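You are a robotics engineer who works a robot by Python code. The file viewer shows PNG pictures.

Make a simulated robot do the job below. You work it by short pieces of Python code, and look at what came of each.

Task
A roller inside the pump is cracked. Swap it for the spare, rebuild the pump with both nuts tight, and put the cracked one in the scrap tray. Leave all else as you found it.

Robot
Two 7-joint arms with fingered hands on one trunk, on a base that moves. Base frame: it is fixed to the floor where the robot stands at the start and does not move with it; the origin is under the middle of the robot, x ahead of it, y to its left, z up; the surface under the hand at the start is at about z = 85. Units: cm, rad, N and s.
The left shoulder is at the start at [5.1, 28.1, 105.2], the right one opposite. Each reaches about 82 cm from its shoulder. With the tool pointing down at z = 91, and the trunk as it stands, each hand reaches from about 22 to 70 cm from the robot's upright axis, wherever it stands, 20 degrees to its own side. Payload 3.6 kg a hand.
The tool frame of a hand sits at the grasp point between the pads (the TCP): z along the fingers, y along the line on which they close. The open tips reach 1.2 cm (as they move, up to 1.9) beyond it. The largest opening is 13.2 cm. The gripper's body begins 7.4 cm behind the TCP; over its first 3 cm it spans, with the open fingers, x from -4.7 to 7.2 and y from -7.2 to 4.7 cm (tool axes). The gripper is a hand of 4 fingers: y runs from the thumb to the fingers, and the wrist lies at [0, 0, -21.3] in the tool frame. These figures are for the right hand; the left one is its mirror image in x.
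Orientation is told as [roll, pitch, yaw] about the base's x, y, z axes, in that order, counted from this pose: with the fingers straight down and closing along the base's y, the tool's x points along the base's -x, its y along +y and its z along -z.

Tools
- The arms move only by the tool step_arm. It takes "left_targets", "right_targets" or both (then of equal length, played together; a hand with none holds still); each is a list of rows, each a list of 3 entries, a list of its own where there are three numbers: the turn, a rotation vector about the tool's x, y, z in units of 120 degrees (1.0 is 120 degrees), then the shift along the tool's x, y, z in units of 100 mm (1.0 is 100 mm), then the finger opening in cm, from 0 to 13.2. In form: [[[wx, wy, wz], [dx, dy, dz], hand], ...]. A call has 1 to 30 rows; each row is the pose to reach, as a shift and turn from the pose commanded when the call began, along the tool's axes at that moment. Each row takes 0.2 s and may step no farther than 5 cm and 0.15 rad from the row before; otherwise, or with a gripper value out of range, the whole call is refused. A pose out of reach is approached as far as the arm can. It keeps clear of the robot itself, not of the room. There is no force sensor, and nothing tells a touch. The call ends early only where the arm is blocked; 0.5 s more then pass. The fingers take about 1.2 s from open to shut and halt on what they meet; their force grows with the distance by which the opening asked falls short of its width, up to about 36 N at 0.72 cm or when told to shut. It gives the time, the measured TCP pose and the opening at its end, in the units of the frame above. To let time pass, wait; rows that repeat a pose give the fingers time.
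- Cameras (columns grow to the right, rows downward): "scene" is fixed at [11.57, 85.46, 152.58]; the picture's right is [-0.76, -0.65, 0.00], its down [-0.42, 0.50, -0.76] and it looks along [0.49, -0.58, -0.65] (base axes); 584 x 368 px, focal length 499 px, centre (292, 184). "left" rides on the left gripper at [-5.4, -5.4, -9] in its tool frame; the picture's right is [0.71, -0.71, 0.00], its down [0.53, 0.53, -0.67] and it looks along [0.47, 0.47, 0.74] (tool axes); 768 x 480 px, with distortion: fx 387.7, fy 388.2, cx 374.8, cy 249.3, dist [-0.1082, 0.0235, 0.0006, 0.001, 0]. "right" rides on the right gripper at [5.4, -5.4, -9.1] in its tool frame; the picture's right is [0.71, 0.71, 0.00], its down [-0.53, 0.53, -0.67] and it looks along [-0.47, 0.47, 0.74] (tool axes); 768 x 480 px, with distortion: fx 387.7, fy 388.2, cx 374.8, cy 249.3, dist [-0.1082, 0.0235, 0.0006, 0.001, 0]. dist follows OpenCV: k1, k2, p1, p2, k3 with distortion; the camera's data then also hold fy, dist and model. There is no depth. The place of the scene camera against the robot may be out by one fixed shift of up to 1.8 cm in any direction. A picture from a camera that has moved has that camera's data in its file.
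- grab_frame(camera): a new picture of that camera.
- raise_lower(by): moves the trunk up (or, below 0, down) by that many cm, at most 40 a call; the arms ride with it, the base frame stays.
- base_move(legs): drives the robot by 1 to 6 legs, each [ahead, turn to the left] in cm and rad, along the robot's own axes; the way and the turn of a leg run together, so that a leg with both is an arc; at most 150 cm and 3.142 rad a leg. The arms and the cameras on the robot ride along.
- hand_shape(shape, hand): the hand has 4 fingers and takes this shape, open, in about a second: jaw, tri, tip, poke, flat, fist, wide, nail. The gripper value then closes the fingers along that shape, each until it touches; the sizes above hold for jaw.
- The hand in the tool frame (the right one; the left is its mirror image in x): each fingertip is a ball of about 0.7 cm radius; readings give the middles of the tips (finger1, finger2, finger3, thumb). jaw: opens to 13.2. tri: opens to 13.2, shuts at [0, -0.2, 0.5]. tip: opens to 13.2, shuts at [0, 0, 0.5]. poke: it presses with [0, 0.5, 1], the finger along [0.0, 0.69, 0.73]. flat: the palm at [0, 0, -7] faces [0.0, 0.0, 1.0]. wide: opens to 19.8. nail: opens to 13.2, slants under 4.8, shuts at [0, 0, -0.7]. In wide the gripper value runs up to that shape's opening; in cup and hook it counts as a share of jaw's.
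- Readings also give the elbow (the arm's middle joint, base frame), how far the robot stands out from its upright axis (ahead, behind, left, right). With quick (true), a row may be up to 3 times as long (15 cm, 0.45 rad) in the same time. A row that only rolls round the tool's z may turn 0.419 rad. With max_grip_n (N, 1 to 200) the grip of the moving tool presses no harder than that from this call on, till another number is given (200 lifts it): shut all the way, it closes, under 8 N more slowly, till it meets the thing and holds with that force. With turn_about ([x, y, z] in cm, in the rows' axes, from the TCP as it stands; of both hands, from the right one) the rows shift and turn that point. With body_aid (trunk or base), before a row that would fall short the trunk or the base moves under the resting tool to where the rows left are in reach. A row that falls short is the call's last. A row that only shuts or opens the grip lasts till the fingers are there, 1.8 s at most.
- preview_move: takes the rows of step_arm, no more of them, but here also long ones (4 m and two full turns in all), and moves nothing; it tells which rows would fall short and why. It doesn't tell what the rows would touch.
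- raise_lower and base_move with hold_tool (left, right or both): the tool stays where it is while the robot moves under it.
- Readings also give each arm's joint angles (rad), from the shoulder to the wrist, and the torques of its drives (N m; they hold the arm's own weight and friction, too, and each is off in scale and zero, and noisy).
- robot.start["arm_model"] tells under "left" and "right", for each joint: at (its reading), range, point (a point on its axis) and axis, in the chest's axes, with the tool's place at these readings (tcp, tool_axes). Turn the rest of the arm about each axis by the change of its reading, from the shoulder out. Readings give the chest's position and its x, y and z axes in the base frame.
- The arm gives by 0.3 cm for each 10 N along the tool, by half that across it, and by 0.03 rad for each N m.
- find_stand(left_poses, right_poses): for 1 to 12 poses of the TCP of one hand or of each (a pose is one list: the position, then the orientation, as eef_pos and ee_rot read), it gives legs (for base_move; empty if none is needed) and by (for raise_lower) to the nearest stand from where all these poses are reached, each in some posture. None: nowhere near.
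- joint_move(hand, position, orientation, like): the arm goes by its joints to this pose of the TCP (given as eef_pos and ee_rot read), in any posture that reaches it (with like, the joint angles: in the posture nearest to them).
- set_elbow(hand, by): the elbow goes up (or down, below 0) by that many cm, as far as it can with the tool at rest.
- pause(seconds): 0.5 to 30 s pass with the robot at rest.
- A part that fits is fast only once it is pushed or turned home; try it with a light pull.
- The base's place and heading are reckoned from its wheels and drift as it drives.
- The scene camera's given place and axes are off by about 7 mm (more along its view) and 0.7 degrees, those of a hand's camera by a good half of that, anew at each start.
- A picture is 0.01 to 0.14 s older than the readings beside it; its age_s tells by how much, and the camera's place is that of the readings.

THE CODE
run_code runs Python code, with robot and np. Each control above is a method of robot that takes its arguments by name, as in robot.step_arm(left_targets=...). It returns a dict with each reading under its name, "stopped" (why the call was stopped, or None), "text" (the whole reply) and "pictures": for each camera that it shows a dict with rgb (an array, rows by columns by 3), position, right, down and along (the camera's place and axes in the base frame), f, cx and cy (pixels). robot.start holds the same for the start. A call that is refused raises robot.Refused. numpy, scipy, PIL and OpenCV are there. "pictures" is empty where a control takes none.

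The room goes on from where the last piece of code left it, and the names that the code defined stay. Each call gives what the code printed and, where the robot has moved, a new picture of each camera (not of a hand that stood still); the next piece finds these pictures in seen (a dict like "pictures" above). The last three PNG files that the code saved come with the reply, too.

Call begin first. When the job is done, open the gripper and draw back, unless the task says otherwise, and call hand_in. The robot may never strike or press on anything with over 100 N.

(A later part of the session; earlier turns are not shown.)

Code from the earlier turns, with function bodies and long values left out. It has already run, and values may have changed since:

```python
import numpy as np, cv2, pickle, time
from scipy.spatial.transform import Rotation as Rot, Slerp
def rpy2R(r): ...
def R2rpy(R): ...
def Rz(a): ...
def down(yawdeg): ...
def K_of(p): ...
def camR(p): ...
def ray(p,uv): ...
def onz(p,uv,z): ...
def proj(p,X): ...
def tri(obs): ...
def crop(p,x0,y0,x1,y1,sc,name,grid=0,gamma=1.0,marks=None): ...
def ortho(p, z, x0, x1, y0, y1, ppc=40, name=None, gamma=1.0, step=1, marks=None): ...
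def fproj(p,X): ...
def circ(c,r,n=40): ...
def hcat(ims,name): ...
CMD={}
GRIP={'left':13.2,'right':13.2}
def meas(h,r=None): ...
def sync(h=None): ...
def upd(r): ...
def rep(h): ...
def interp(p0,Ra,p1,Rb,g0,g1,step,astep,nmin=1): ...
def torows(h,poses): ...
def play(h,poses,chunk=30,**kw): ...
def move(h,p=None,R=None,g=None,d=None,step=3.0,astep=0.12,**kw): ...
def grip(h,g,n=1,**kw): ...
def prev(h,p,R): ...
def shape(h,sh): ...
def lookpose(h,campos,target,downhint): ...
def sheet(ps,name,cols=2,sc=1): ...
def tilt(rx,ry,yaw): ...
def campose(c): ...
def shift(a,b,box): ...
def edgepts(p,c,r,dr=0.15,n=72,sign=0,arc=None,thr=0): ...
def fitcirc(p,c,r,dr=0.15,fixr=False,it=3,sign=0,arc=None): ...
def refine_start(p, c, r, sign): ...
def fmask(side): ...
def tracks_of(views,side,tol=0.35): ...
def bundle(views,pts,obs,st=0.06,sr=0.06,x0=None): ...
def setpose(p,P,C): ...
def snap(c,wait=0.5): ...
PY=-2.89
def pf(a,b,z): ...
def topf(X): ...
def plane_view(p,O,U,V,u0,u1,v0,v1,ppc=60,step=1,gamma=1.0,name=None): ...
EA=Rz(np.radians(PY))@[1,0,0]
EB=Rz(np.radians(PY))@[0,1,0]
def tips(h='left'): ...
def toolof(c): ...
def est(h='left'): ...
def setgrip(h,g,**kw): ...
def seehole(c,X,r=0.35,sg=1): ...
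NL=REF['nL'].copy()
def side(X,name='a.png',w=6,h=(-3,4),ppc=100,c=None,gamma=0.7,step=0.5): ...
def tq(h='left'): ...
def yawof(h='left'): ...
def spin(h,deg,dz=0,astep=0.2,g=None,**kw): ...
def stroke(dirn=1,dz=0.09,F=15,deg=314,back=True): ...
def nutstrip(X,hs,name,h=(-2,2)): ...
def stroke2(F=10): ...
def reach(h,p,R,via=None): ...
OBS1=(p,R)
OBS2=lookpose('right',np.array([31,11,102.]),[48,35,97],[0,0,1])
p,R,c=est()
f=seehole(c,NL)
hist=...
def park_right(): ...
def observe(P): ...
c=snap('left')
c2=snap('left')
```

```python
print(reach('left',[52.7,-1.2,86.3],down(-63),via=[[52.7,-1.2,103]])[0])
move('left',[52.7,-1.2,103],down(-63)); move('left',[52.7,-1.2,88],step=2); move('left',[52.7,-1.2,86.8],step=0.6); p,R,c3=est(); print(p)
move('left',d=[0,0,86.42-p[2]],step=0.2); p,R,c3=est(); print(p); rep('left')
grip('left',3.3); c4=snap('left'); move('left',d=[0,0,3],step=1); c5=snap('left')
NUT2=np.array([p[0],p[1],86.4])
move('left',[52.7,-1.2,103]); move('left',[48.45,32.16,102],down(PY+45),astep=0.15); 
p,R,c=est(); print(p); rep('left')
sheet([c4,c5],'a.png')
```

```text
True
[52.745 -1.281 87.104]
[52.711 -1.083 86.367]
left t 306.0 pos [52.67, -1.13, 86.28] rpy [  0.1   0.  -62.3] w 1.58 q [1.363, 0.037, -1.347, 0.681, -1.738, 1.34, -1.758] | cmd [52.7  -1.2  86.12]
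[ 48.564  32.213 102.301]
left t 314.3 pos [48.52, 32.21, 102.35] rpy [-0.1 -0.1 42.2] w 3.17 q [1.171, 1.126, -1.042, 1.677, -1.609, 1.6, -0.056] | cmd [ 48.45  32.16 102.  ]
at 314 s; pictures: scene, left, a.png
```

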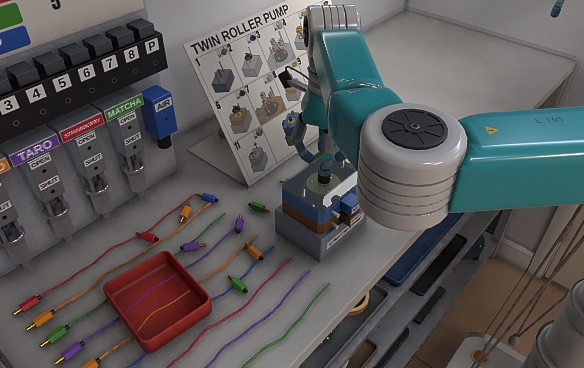

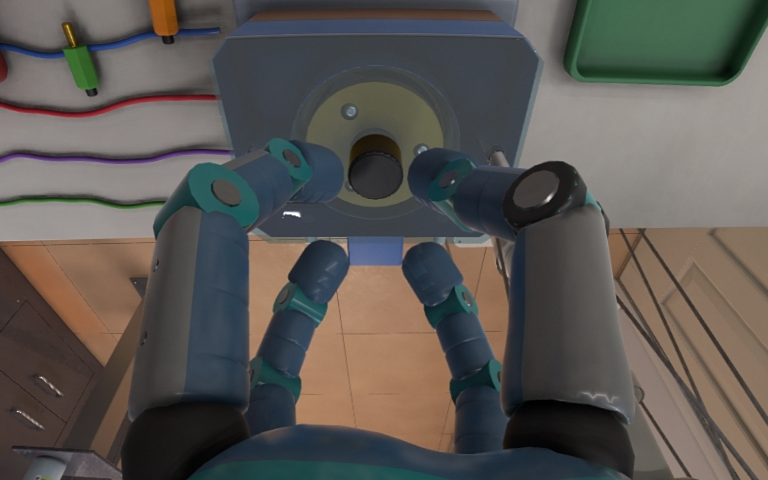

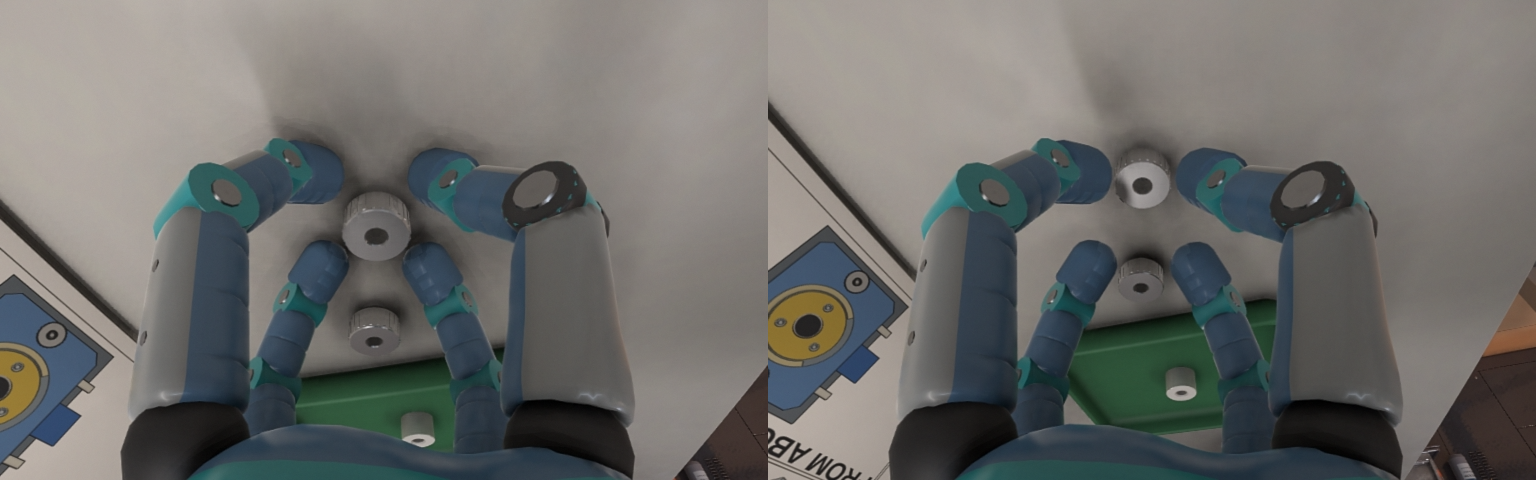

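```python
def goto(p,R=None,n=2,tol=0.07,step=1.0,h='left'):
    p=np.array(p,float); R=CMD[h][1] if R is None else R
    e0=np.array(meas(h)[0])-CMD[h][0]
    move(h,p-e0,R,step=step)
    for k in range(n+1):
        q,Rq,c=est(h); e=p-q
        if np.abs(e).max()<tol or k==n: break
        move(h,d=e*0.8,step=0.3)
    print('goto err',e.round(2),'rot',np.degrees(Rot.from_matrix(Rq@R.T).as_rotvec()).round(2)); return c
LOG={}
move('left',R=down(PY-45),astep=0.15)
c=goto([48.30,32.16,100.6]); LOG['cover_above']=c
c=goto([48.30,32.16,98.3]); LOG['cover_pre']=c
grip('left',0,max_grip_n=15); c=snap('left'); LOG['cover_seat']=c; rep('left')
move('left',d=[0,0,1.0],step=0.3); LOG['cover_1']=snap('left'); rep('left')
move('left',d=[0,0,1.5],step=0.4); LOG['cover_2']=snap('left'); rep('left')
sheet([LOG[k] for k in ('cover_pre','cover_seat','cover_1','cover_2')],'a.png')
```

```text
goto err [ 0.1  -0.07 -0.12] rot [0.17 0.21 0.48]
goto err [ 0.04 -0.01 -0.1 ] rot [0.03 0.24 0.46]
left t 324.9 pos [48.35, 32.2, 98.44] rpy [  0.    0.3 -47.3] w 1.48 q [1.117, 1.1, -1.084, 1.665, -1.662, 1.532, -1.618] | cmd [48.43 32.09 98.  ]
left t 326.6 pos [48.29, 32.16, 99.03] rpy [ -0.2   0.2 -47.4] w 1.36 q [1.131, 1.103, -1.075, 1.672, -1.649, 1.546, -1.614] | cmd [48.43 32.09 99.  ]
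left t 328.4 pos [48.23, 31.95, 100.83] rpy [ -0.2   0.2 -47.4] w 1.36 q [1.154, 1.115, -1.063, 1.681, -1.627, 1.574, -1.609] | cmd [ 48.43  32.09 100.5 ]
at 328 s; pictures: scene, left, a.png
```

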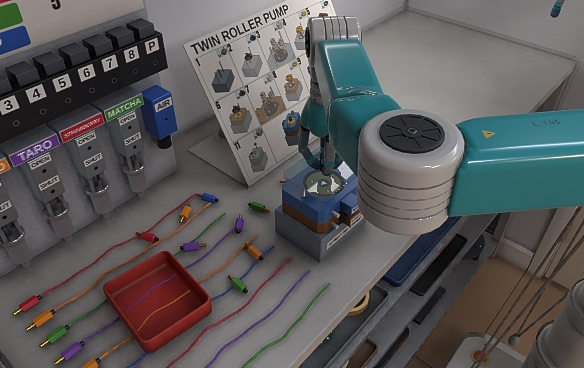

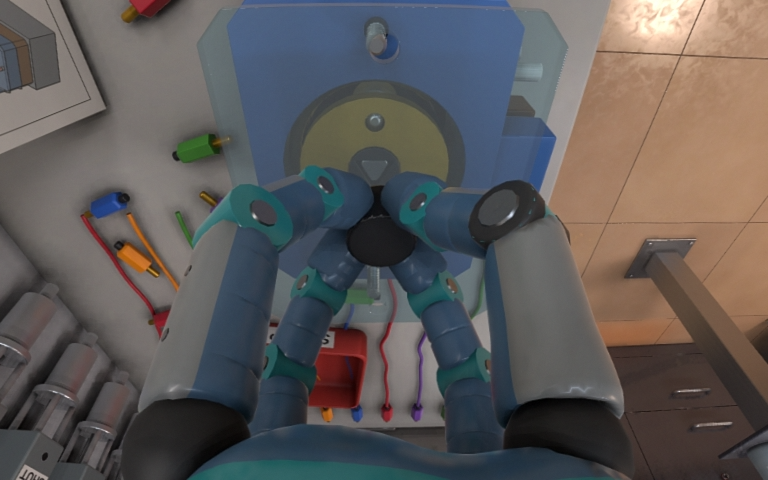

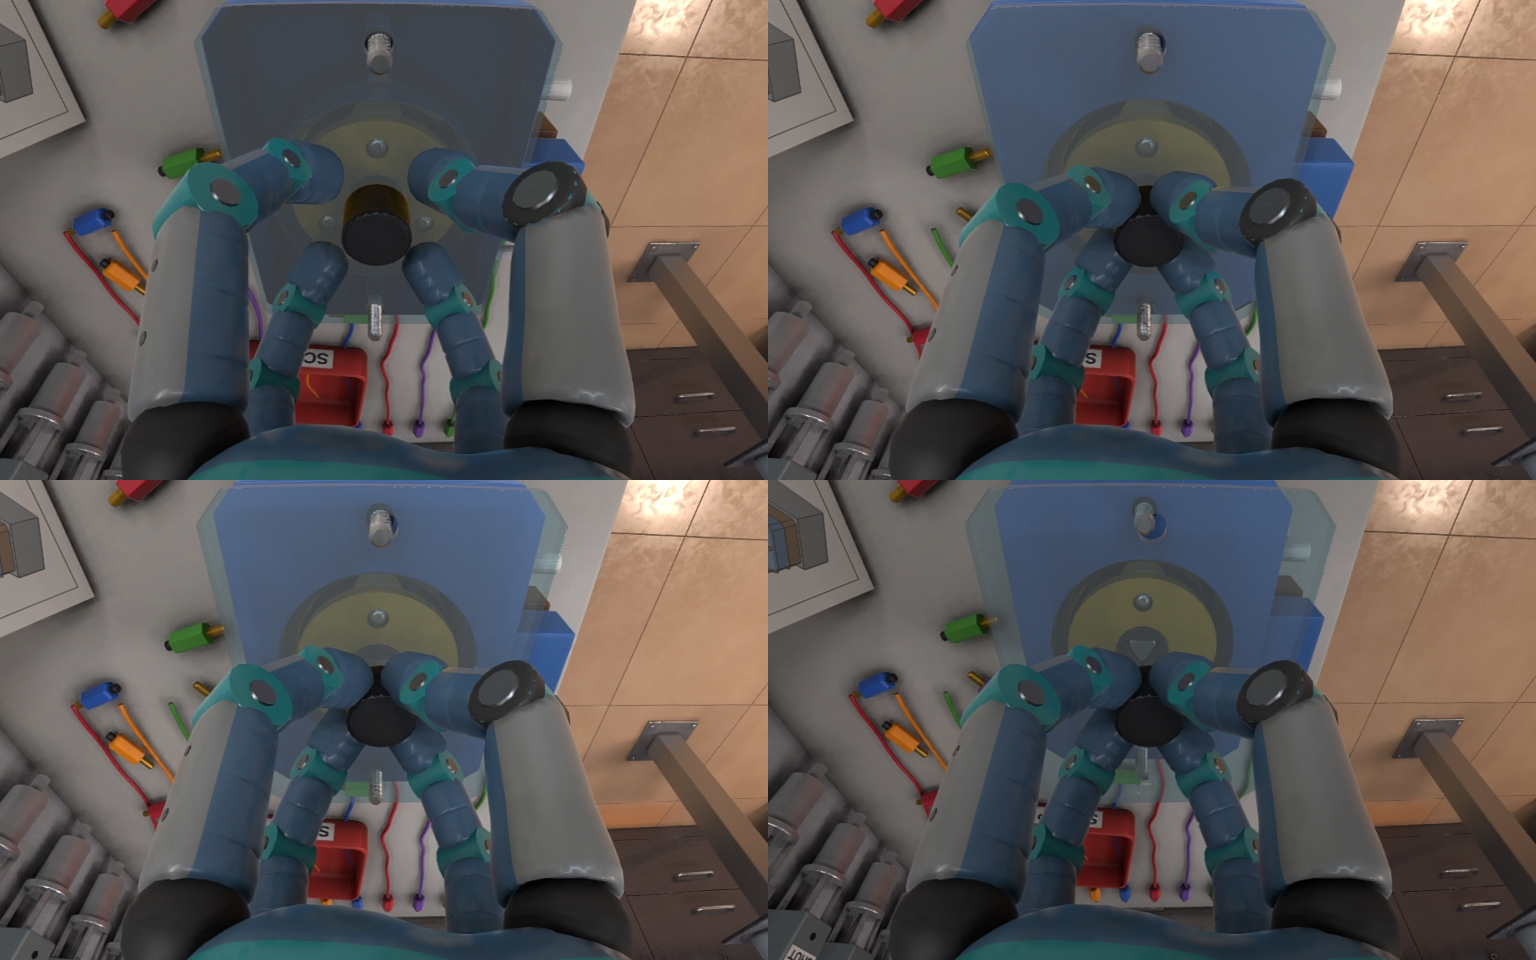

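```python
move('left',d=[0,0,2]); move('left',[41.2,16.5,102.5],down(-45)); move('left',[41.2,16.5,91],step=2); p,R,c=est(); print(p)
ortho(c,85,30,58,5,32,30,'a.png',step=2)
```

```text
[41.215 16.391 91.34 ]
at 333 s; pictures: scene, left, a.png
```

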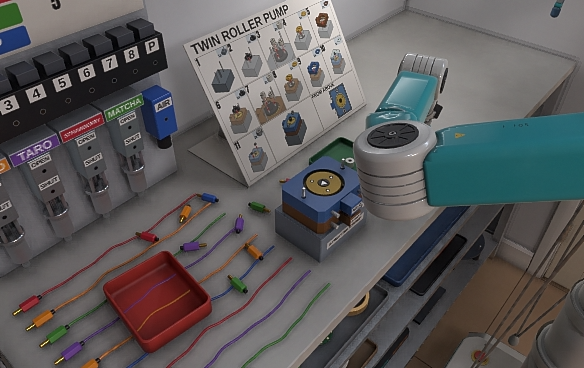

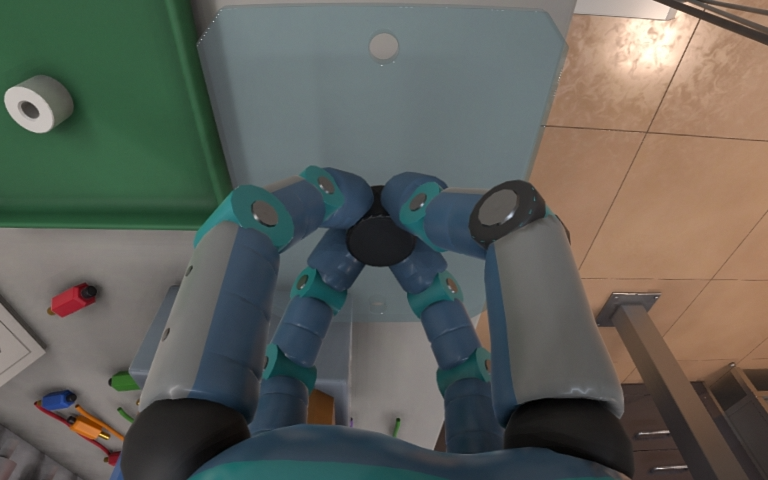

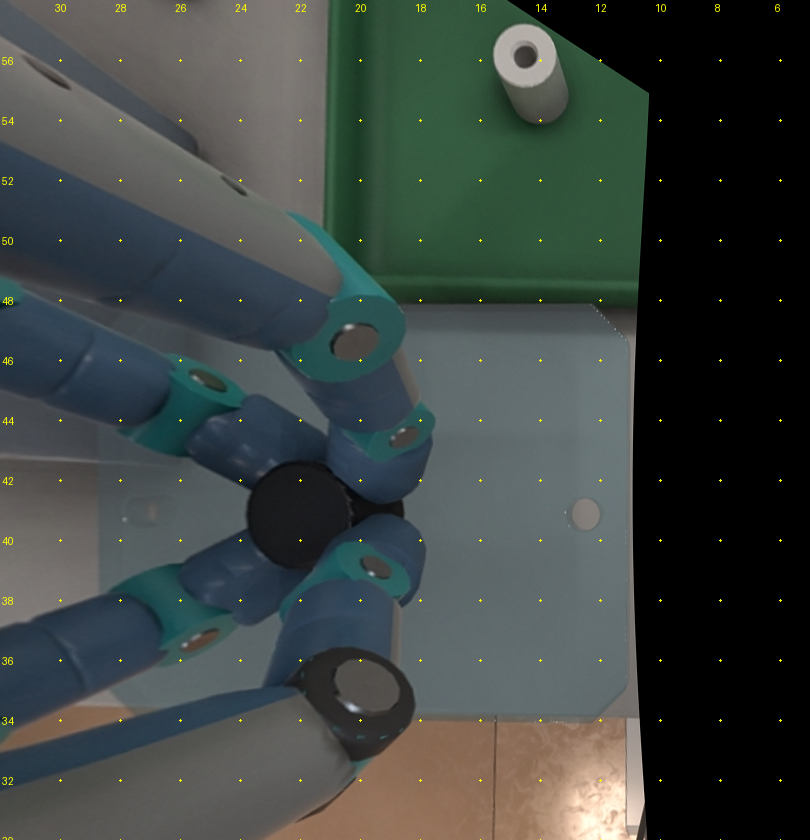

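```python
move('left',[41.2,16.5,87.4],step=1); p,R,c=est(); print(p)
move('left',d=[0,0,86.95-p[2]],step=0.2); p,R,c=est(); print(p,np.degrees(R2rpy(R))); LOG['cover_table']=c; COVER=(p,R,CMD['left'])
grip('left',3.4); LOG['cover_rel']=snap('left'); move('left',d=[0,0,3],step=1); 
move('left',[41.2,16.5,104]); grip('left',13.2); move('left',[48.4,32.2,103],down(PY))
tv=[snap('left')]
move('left',[46,32,105],tilt(0,-22,45)); tv.append(snap('left'))
move('left',[48.4,33,105],tilt(-22,0,-45)); tv.append(snap('left'))
hcat([plane_view(c,pf(0,0,96.35),-EB,EA,-6.5,6.5,-5,5,70) for c in tv[1:]],'a.png')
```

```text
[41.008 16.52  87.662]
[41.046 16.463 86.886] [  0.022   0.12  -45.085]
at 351 s; pictures: scene, left, a.png
```

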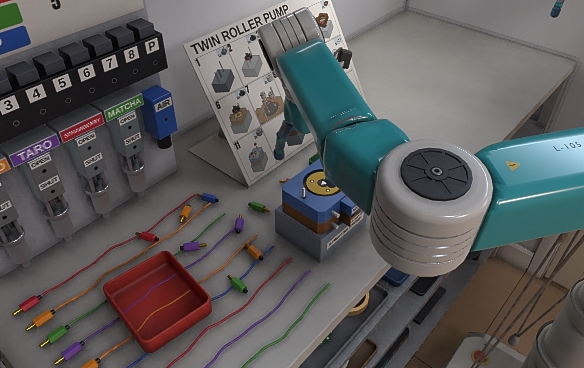

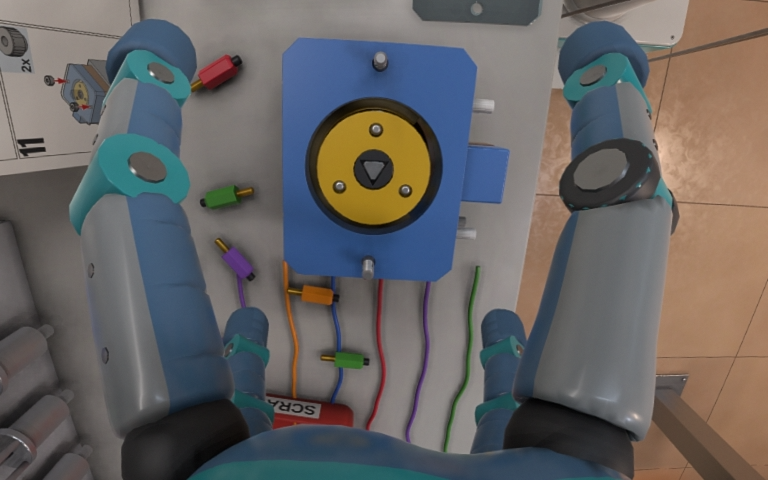

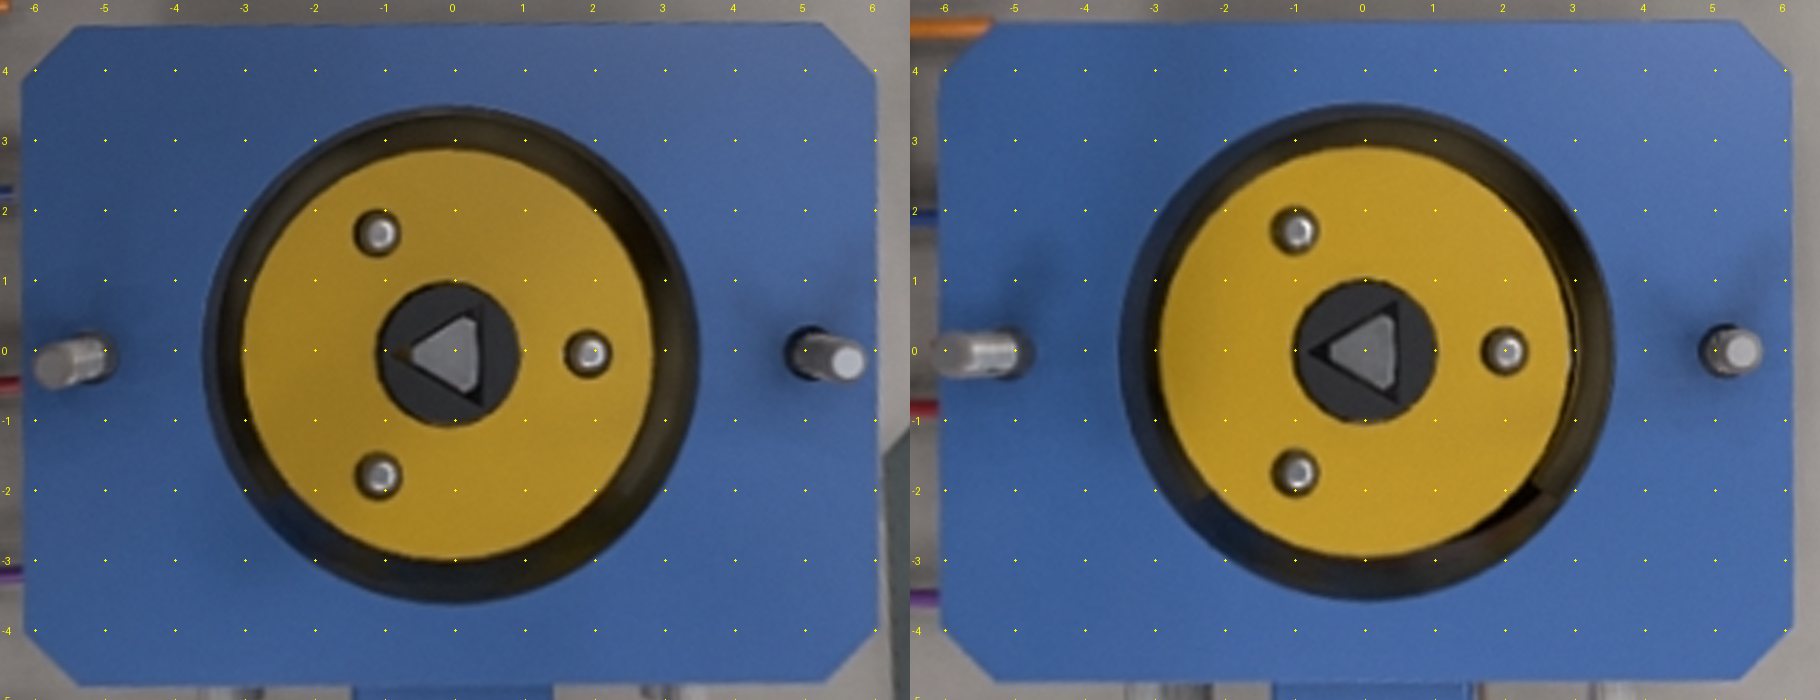

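```python
move('left',[47.3,32.2,104],down(PY))
r=shape('left','wide'); print(r['left_width'],tips()); GRIP['left']=19.8
for g in (15,13.5,12):
    r=setgrip('left',g); print(g,r['left_width'],tips().tolist())
```

```text
19.26 [[-10.47   0.02  -1.77]
 [  0.01  10.06  -1.52]
 [ 10.38  -0.01  -1.72]
 [ -0.03 -10.3   -1.78]]
15 15.04 [[-8.14, 0.01, -0.04], [0.03, 8.09, -0.1], [8.19, -0.03, 0.0], [0.01, -8.22, -0.05]]
13.5 13.23 [[-7.4, 0.03, 0.48], [-0.06, 7.5, 0.5], [7.42, -0.07, 0.45], [0.01, -7.36, 0.4]]
12 11.87 [[-6.61, -0.04, 0.48], [0.06, 6.69, 0.53], [6.62, 0.01, 0.44], [-0.07, -6.68, 0.44]]
at 361 s; pictures: scene, left
```

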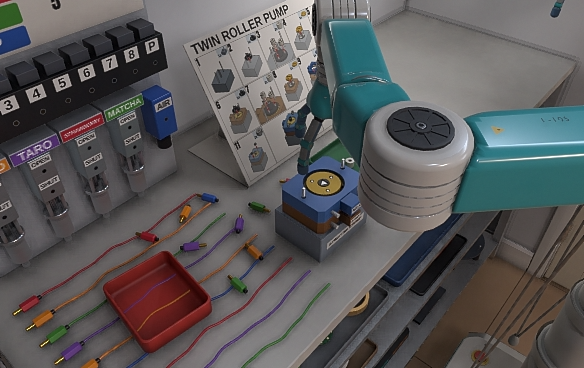

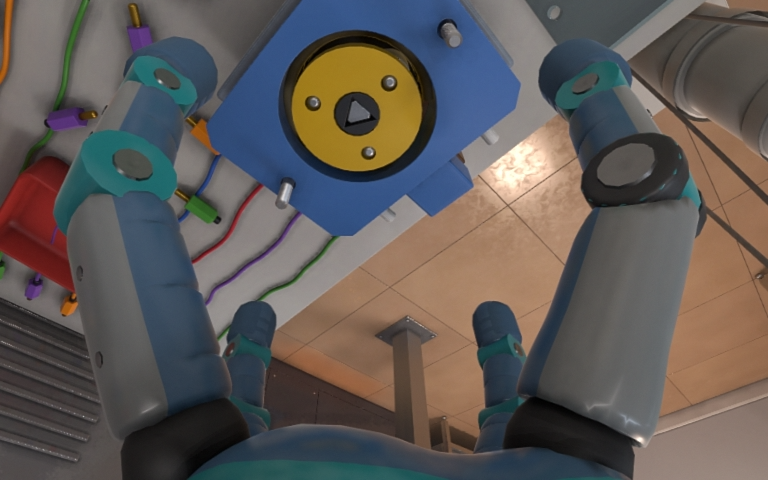

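```python
setgrip('left',14.6); observe(OBS1)
HG=pf(-1.1,0,95.7)
c=goto(HG+[0,0,3],down(PY)); LOG['blue_above']=c
c=goto(HG); LOG['blue_pre']=c; rep('left')
cr=snap('right',0); crop(cr['rgb'][::-1,::-1],200,120,560,360,4,'a.png',gamma=0.7)
```

```text
goto err [ 0.06 -0.04  0.03] rot [0.03 0.02 0.26]
goto err [-0.05 -0.01 -0.03] rot [-0.02 -0.02  0.27]
left t 373.0 pos [47.27, 32.31, 95.76] rpy [ 0.1  0.  -2.6] w 14.59 q [1.058, 1.1, -1.108, 1.7, -1.707, 1.466, -0.819] | cmd [47.41 32.25 95.51]
at 373 s; pictures: scene, right, left, a.png
```

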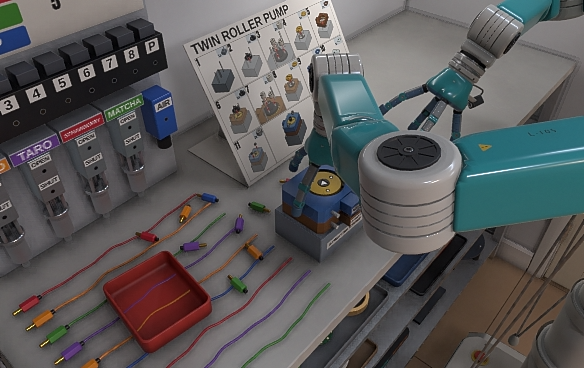

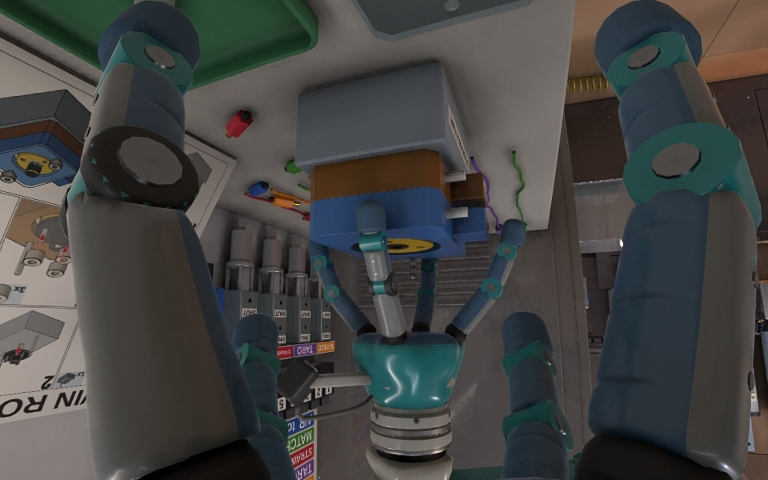

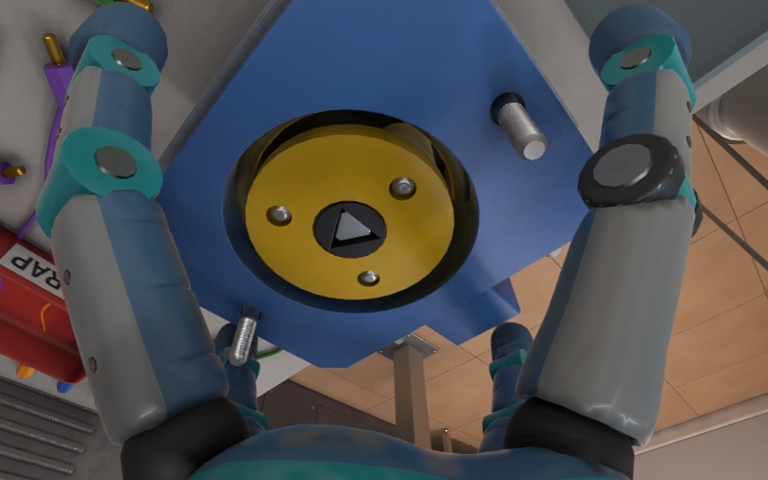

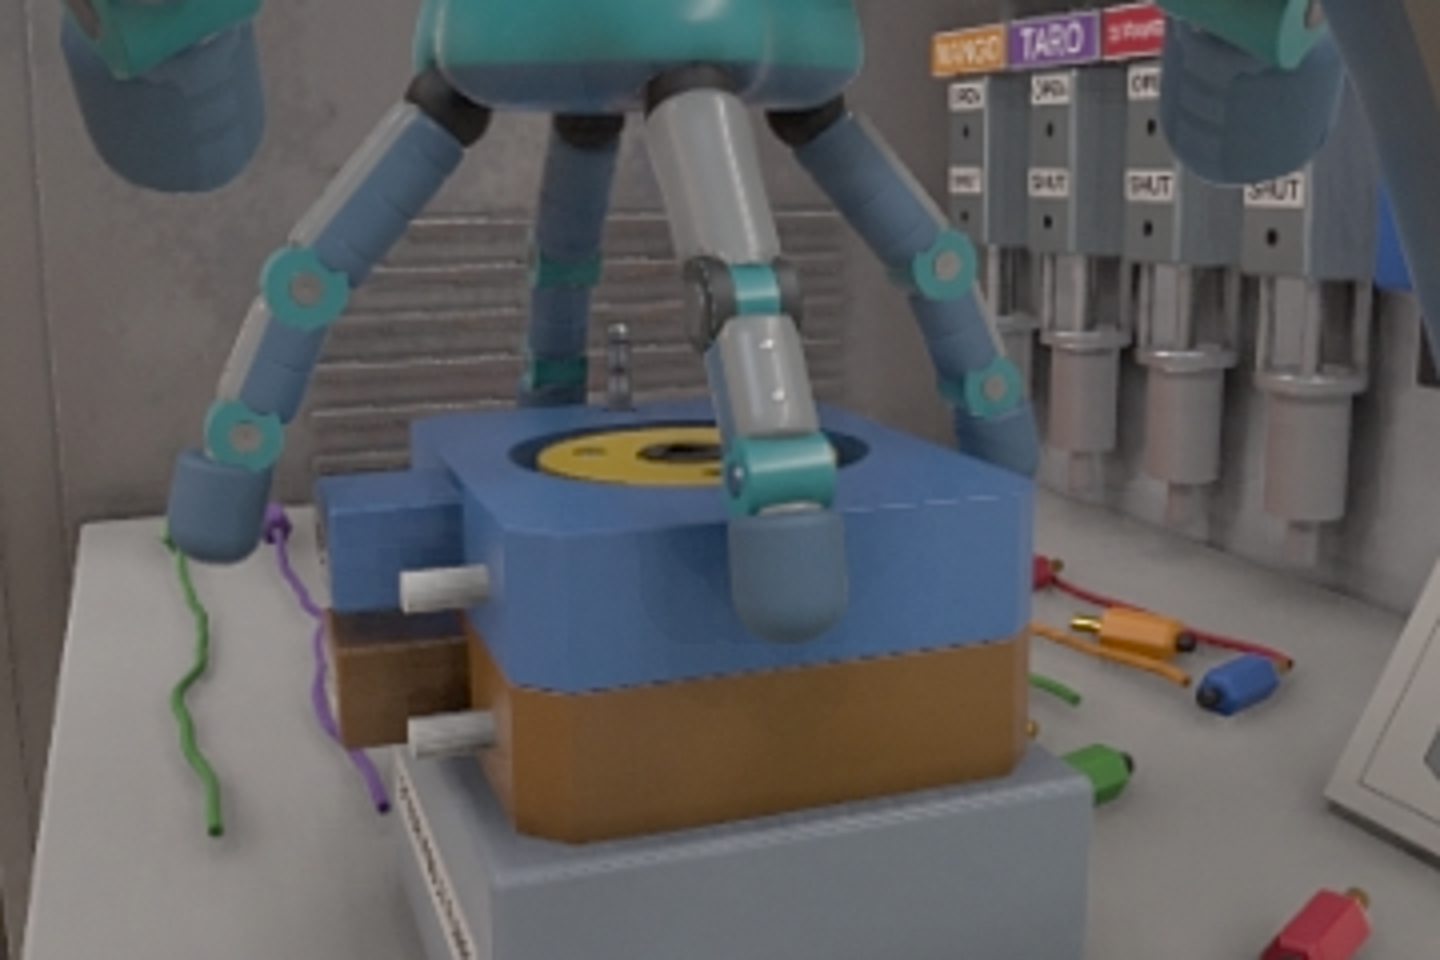

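```python
grip('left',0,max_grip_n=15); LOG['blue_seat']=snap('left'); rep('left'); print(tips(),tq())
move('left',d=[0,0,0.8],step=0.2); LOG['blue_1']=snap('left'); rep('left'); print(tq()); r1=snap('right',0)
move('left',d=[0,0,1.2],step=0.3); LOG['blue_2']=snap('left'); rep('left'); print(tq()); r2=snap('right',0)
sheet([LOG['blue_seat'],LOG['blue_1']],'b.png')
hcat([crop(c['rgb'][::-1,::-1],240,170,480,330,3.5,None,gamma=0.7) for c in (r1,r2)],'a.png')
```

```text
left t 375.2 pos [47.31, 32.23, 95.78] rpy [ 0.1 -0.1 -2.6] w 11.87 q [1.058, 1.101, -1.108, 1.702, -1.709, 1.466, -0.815] | cmd [47.41 32.25 95.51]
[[-6.12  0.01  0.61]
 [ 0.02  6.61  0.63]
 [ 6.51  0.    0.59]
 [-0.06 -6.58  0.62]] [12.46  5.6   5.76  0.1   0.02  0.12  0.1 ]
left t 377.0 pos [47.22, 32.26, 96.51] rpy [ 0.   0.  -2.7] w 11.84 q [1.068, 1.108, -1.101, 1.709, -1.696, 1.48, -0.815] | cmd [47.41 32.25 96.31]
[13.12  6.81  7.14  0.47  0.06 -0.01  0.09]
left t 378.8 pos [47.19, 32.18, 97.74] rpy [ 0.1  0.1 -2.6] w 11.76 q [1.086, 1.119, -1.091, 1.716, -1.677, 1.501, -0.813] | cmd [47.41 32.25 97.51]
[13.25  6.1   6.91  0.56  0.05 -0.03  0.04]
at 379 s; pictures: scene, left, b.png, a.png
```

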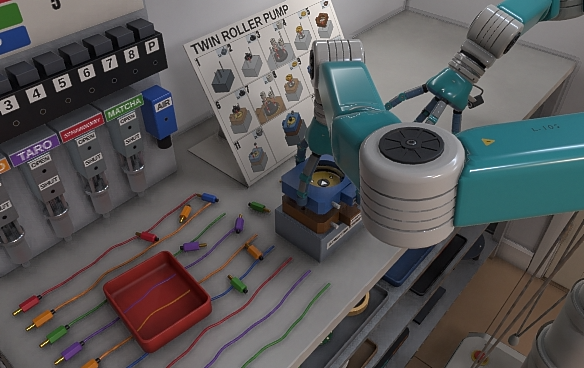

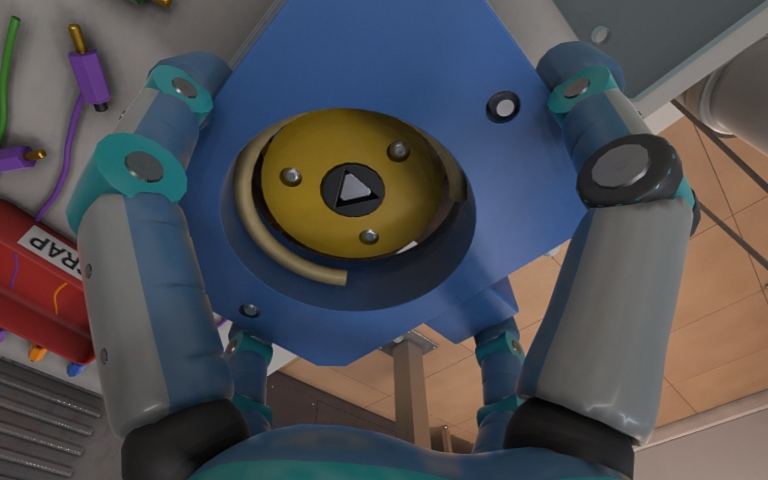

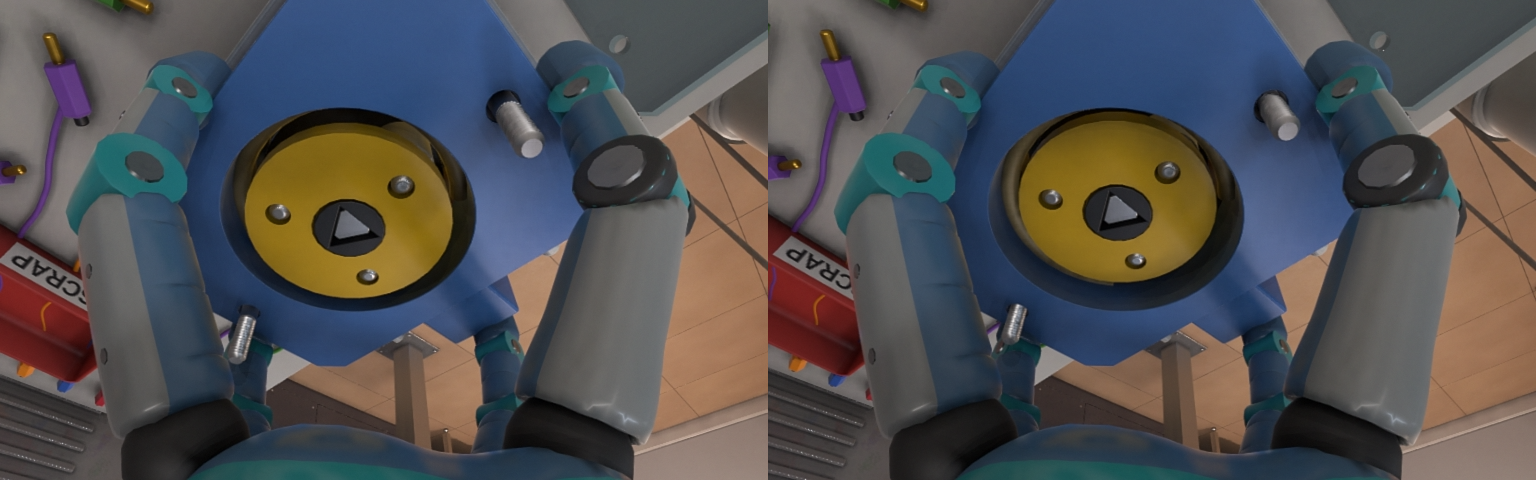

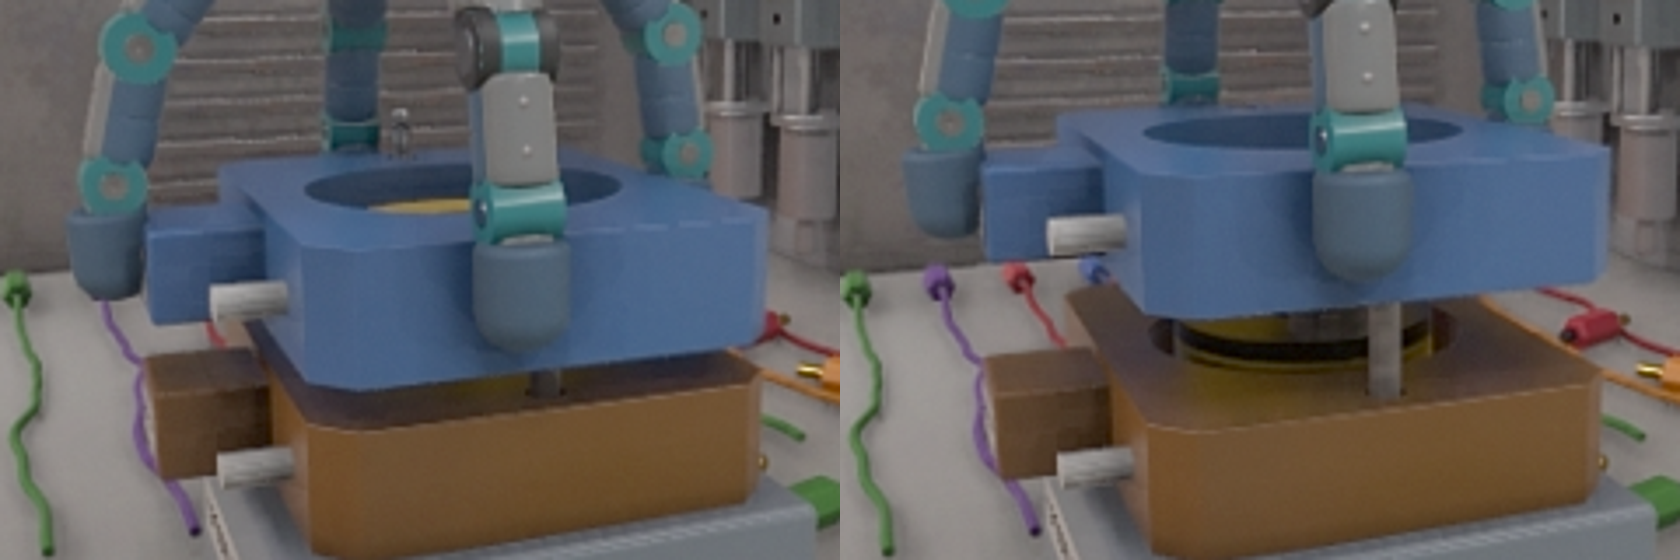

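```python
move('left',d=[0,0,2.0],step=0.4); LOG['blue_4']=snap('left'); rep('left'); r1=snap('right',0)
move('left',d=[0,0,1.2],step=0.3); LOG['blue_5']=snap('left'); rep('left'); r2=snap('right',0); BLUE5=CMD['left']
move('left',d=[0,0,3],step=1); r3=snap('right')
sheet([LOG['blue_4'],LOG['blue_5']],'b.png')
hcat([crop(c['rgb'][::-1,::-1],240,130,480,330,3.5,None,gamma=0.7) for c in (r2,r3)],'a.png')
print(reach('left',[41.8,0.5,87],down(0),via=[[41.8,0.5,104]])[0])
```

```text
left t 380.8 pos [47.22, 32.27, 99.61] rpy [ 0.1  0.1 -2.6] w 11.75 q [1.112, 1.134, -1.073, 1.726, -1.649, 1.534, -0.812] | cmd [47.41 32.25 99.51]
left t 382.6 pos [47.29, 32.21, 100.97] rpy [ 0.1  0.1 -2.6] w 11.76 q [1.131, 1.141, -1.063, 1.73, -1.632, 1.557, -0.808] | cmd [ 47.41  32.25 100.71]
False
at 384 s; pictures: scene, left, b.png, a.png
```

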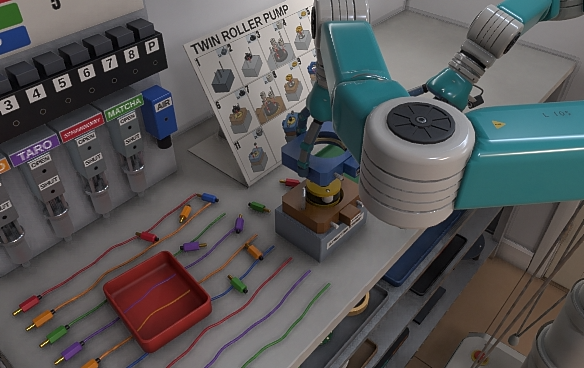

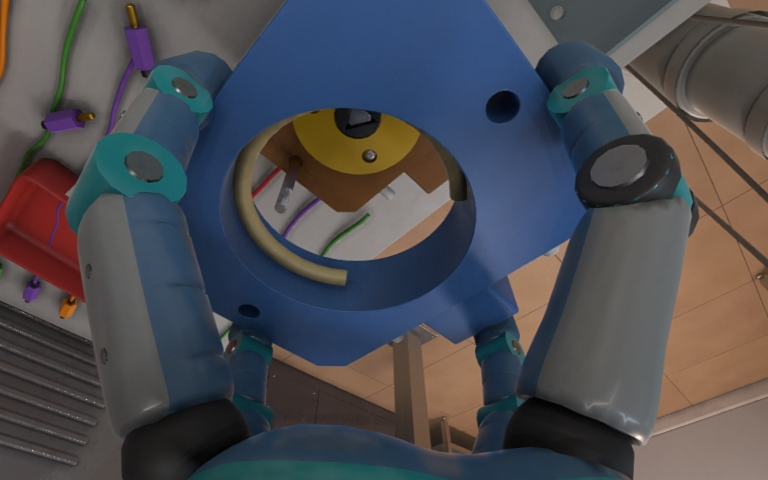

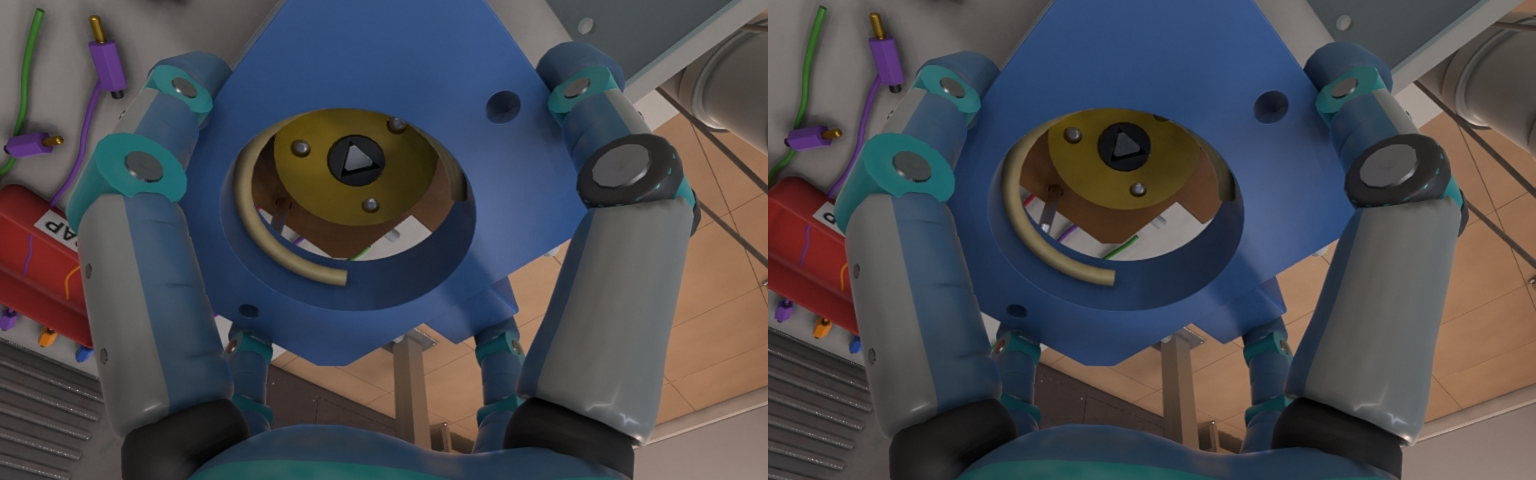

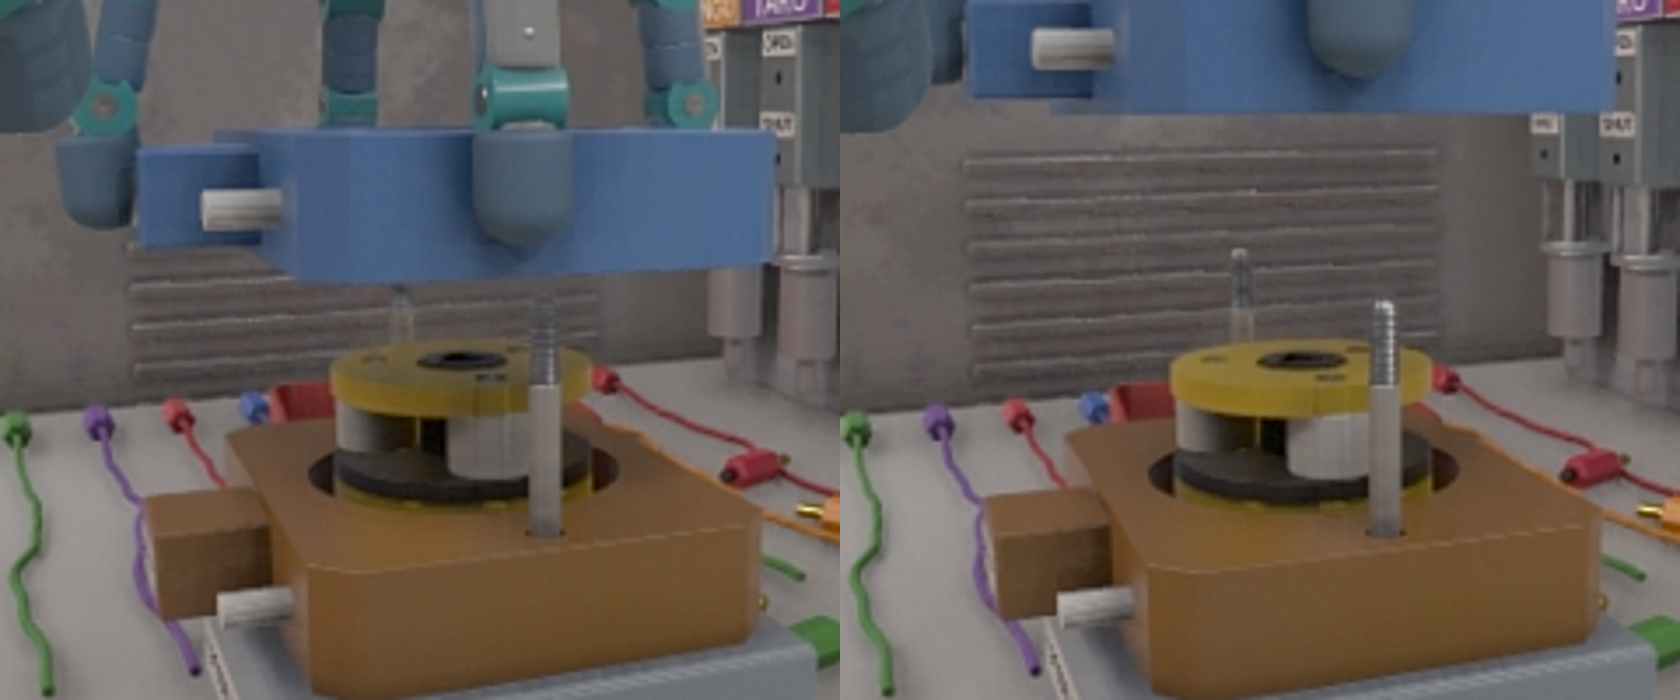

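```python
park_right()
ok,t=reach('left',[41.3,1.0,87],down(0),via=[[41.3,1.0,104]]); print(ok,t[:200])
if ok:
    move('left',[41.3,1.0,103],down(0)); move('left',[41.3,1.0,90],step=2); p,R,c=est(); print(p)
    cr=snap('right',0); crop(cr,380,230,640,420,4,'a.png')
```

```text
True every row is in reach
left fingertips at the last pose, as now bent (base frame): [[47.4, 1.0, 86.6], [41.3, 7.5, 86.6], [34.8, 0.9, 86.6], [41.3, -5.7, 86.6]]
[41.425  0.861 90.3  ]
at 394 s; pictures: scene, right, left, a.png
```

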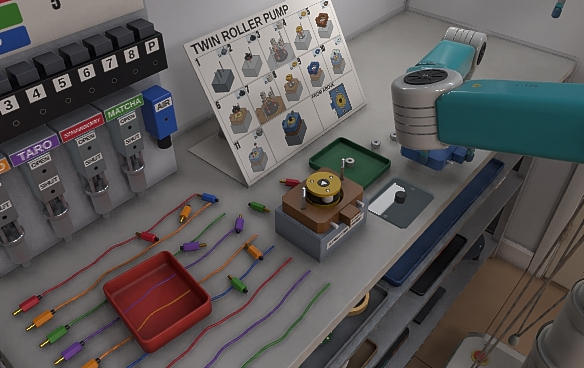

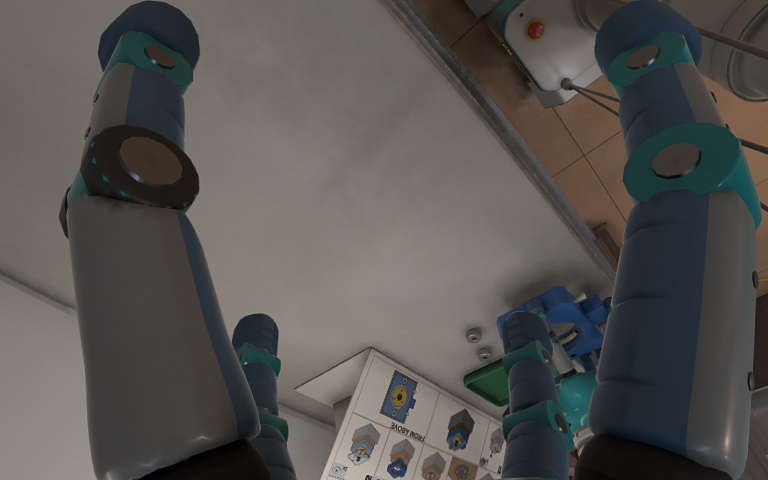

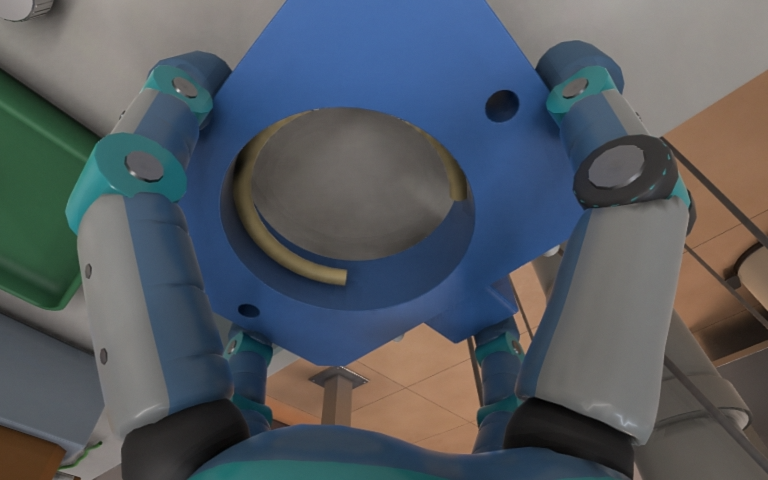

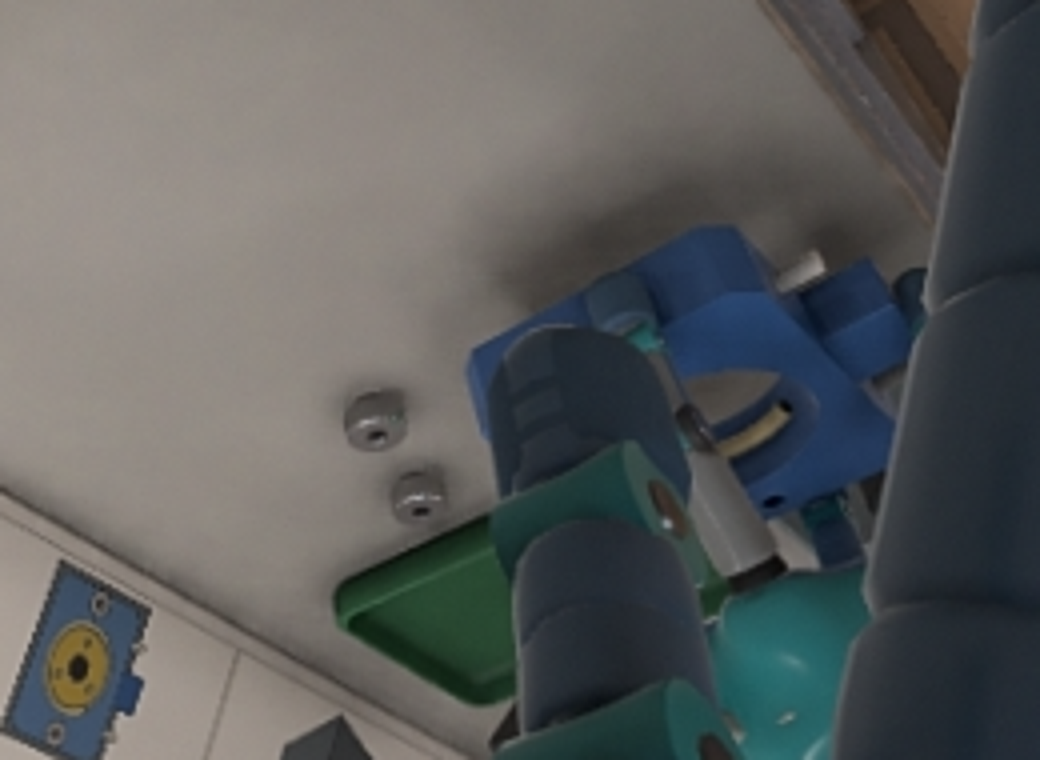

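```python
move('left',[41.1,1.0,87.4],step=0.8); p,R,c=est(); print(p)
move('left',d=[0,0,87.0-p[2]],step=0.2); p,R,c=est(); print(p,np.degrees(R2rpy(R))); LOG['blue_table']=c; BLUE=(p,R,CMD['left'])
grip('left',14.6); LOG['blue_rel']=snap('left'); move('left',d=[0,0,4],step=1); LOG['blue_rel2']=snap('left')
move('left',[41.2,1,104]); shape('left','jaw')
move('left',[48.4,32.2,104],down(0))
sheet([LOG['blue_rel'],LOG['blue_rel2']],'b.png')
for az in (-150,-90,-30,30,90,150,180):
    e=np.array([np.cos(np.radians(az)),np.sin(np.radians(az)),0]); tg=pf(0,0,95)
    p,R=lookpose('left',tg+e*17+[0,0,9],tg+[0,0,2],[0,0,1]); 
    print(az,p,np.degrees(R2rpy(R)),reach('left',p,R)[1][:100], (np.array([[7.3,0,.5],[0,7.3,.5],[-7.3,0,.5],[0,-7.3,.5]])@R.T+p).round(1).tolist())
```

```text
[41.008  0.817 87.529]
[40.962  0.873 87.   ] [-0.093  0.094 -0.033]
-150 [42.916 29.052 99.2  ] [  18.784   17.849 -102.024] every row is in reach
left fingertips at the last pose, as now bent (base frame): [[41.5, 22.3, 96.7 [[44.6, 36.0, 101.0], [49.7, 27.0, 101.0], [41.7, 22.4, 96.5], [36.5, 31.3, 96.5]]
-90 [48.3   25.943 99.2  ] [ 18.784  17.849 -42.024] every row is in reach
left fingertips at the last pose, as now bent (base frame): [[53.3, 21.5, 96.8 [[43.1, 30.8, 101.0], [53.5, 30.8, 101.0], [53.5, 21.5, 96.5], [43.1, 21.5, 96.5]]
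-30 [53.684 29.052 99.2  ] [18.784 17.849 17.976] every row is in reach
left fingertips at the last pose, as now bent (base frame): [[59.9, 31.3, 96.8 [[46.9, 27.0, 101.0], [52.0, 36.0, 101.0], [60.1, 31.3, 96.5], [54.9, 22.4, 96.5]]
30 [53.684 35.268 99.2  ] [18.784 17.849 77.976] every row is in reach
left fingertips at the last pose, as now bent (base frame): [[54.7, 42.0, 96.8 [[52.0, 28.4, 101.0], [46.9, 37.3, 101.0], [54.9, 42.0, 96.5], [60.1, 33.0, 96.5]]
90 [48.3   38.377 99.2  ] [ 18.784  17.849 137.976] every row is in reach
left fingertips at the last pose, as now bent (base frame): [[42.9, 42.8, 96.8 [[53.5, 33.5, 101.0], [43.1, 33.5, 101.0], [43.1, 42.8, 96.5], [53.5, 42.8, 96.5]]
150 [42.916 35.268 99.2  ] [  18.784   17.849 -162.024] left hand would fall short: row 1 (row 1: joint 3, 7 at its end (1 is at the shoulder); short by 0.5 [[49.7, 37.3, 101.0], [44.6, 28.4, 101.0], [36.5, 33.0, 96.5], [41.7, 42.0, 96.5]]
180 [42.083 32.16  99.2  ] [  18.784   17.849 -132.024] every row is in reach
left fingertips at the last pose, as now bent (base frame): [[37.5, 26.9, 96.7 [[47.0, 37.3, 101.0], [47.0, 27.0, 101.0], [37.6, 27.0, 96.5], [37.6, 37.3, 96.5]]
at 406 s; pictures: scene, left, b.png
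```

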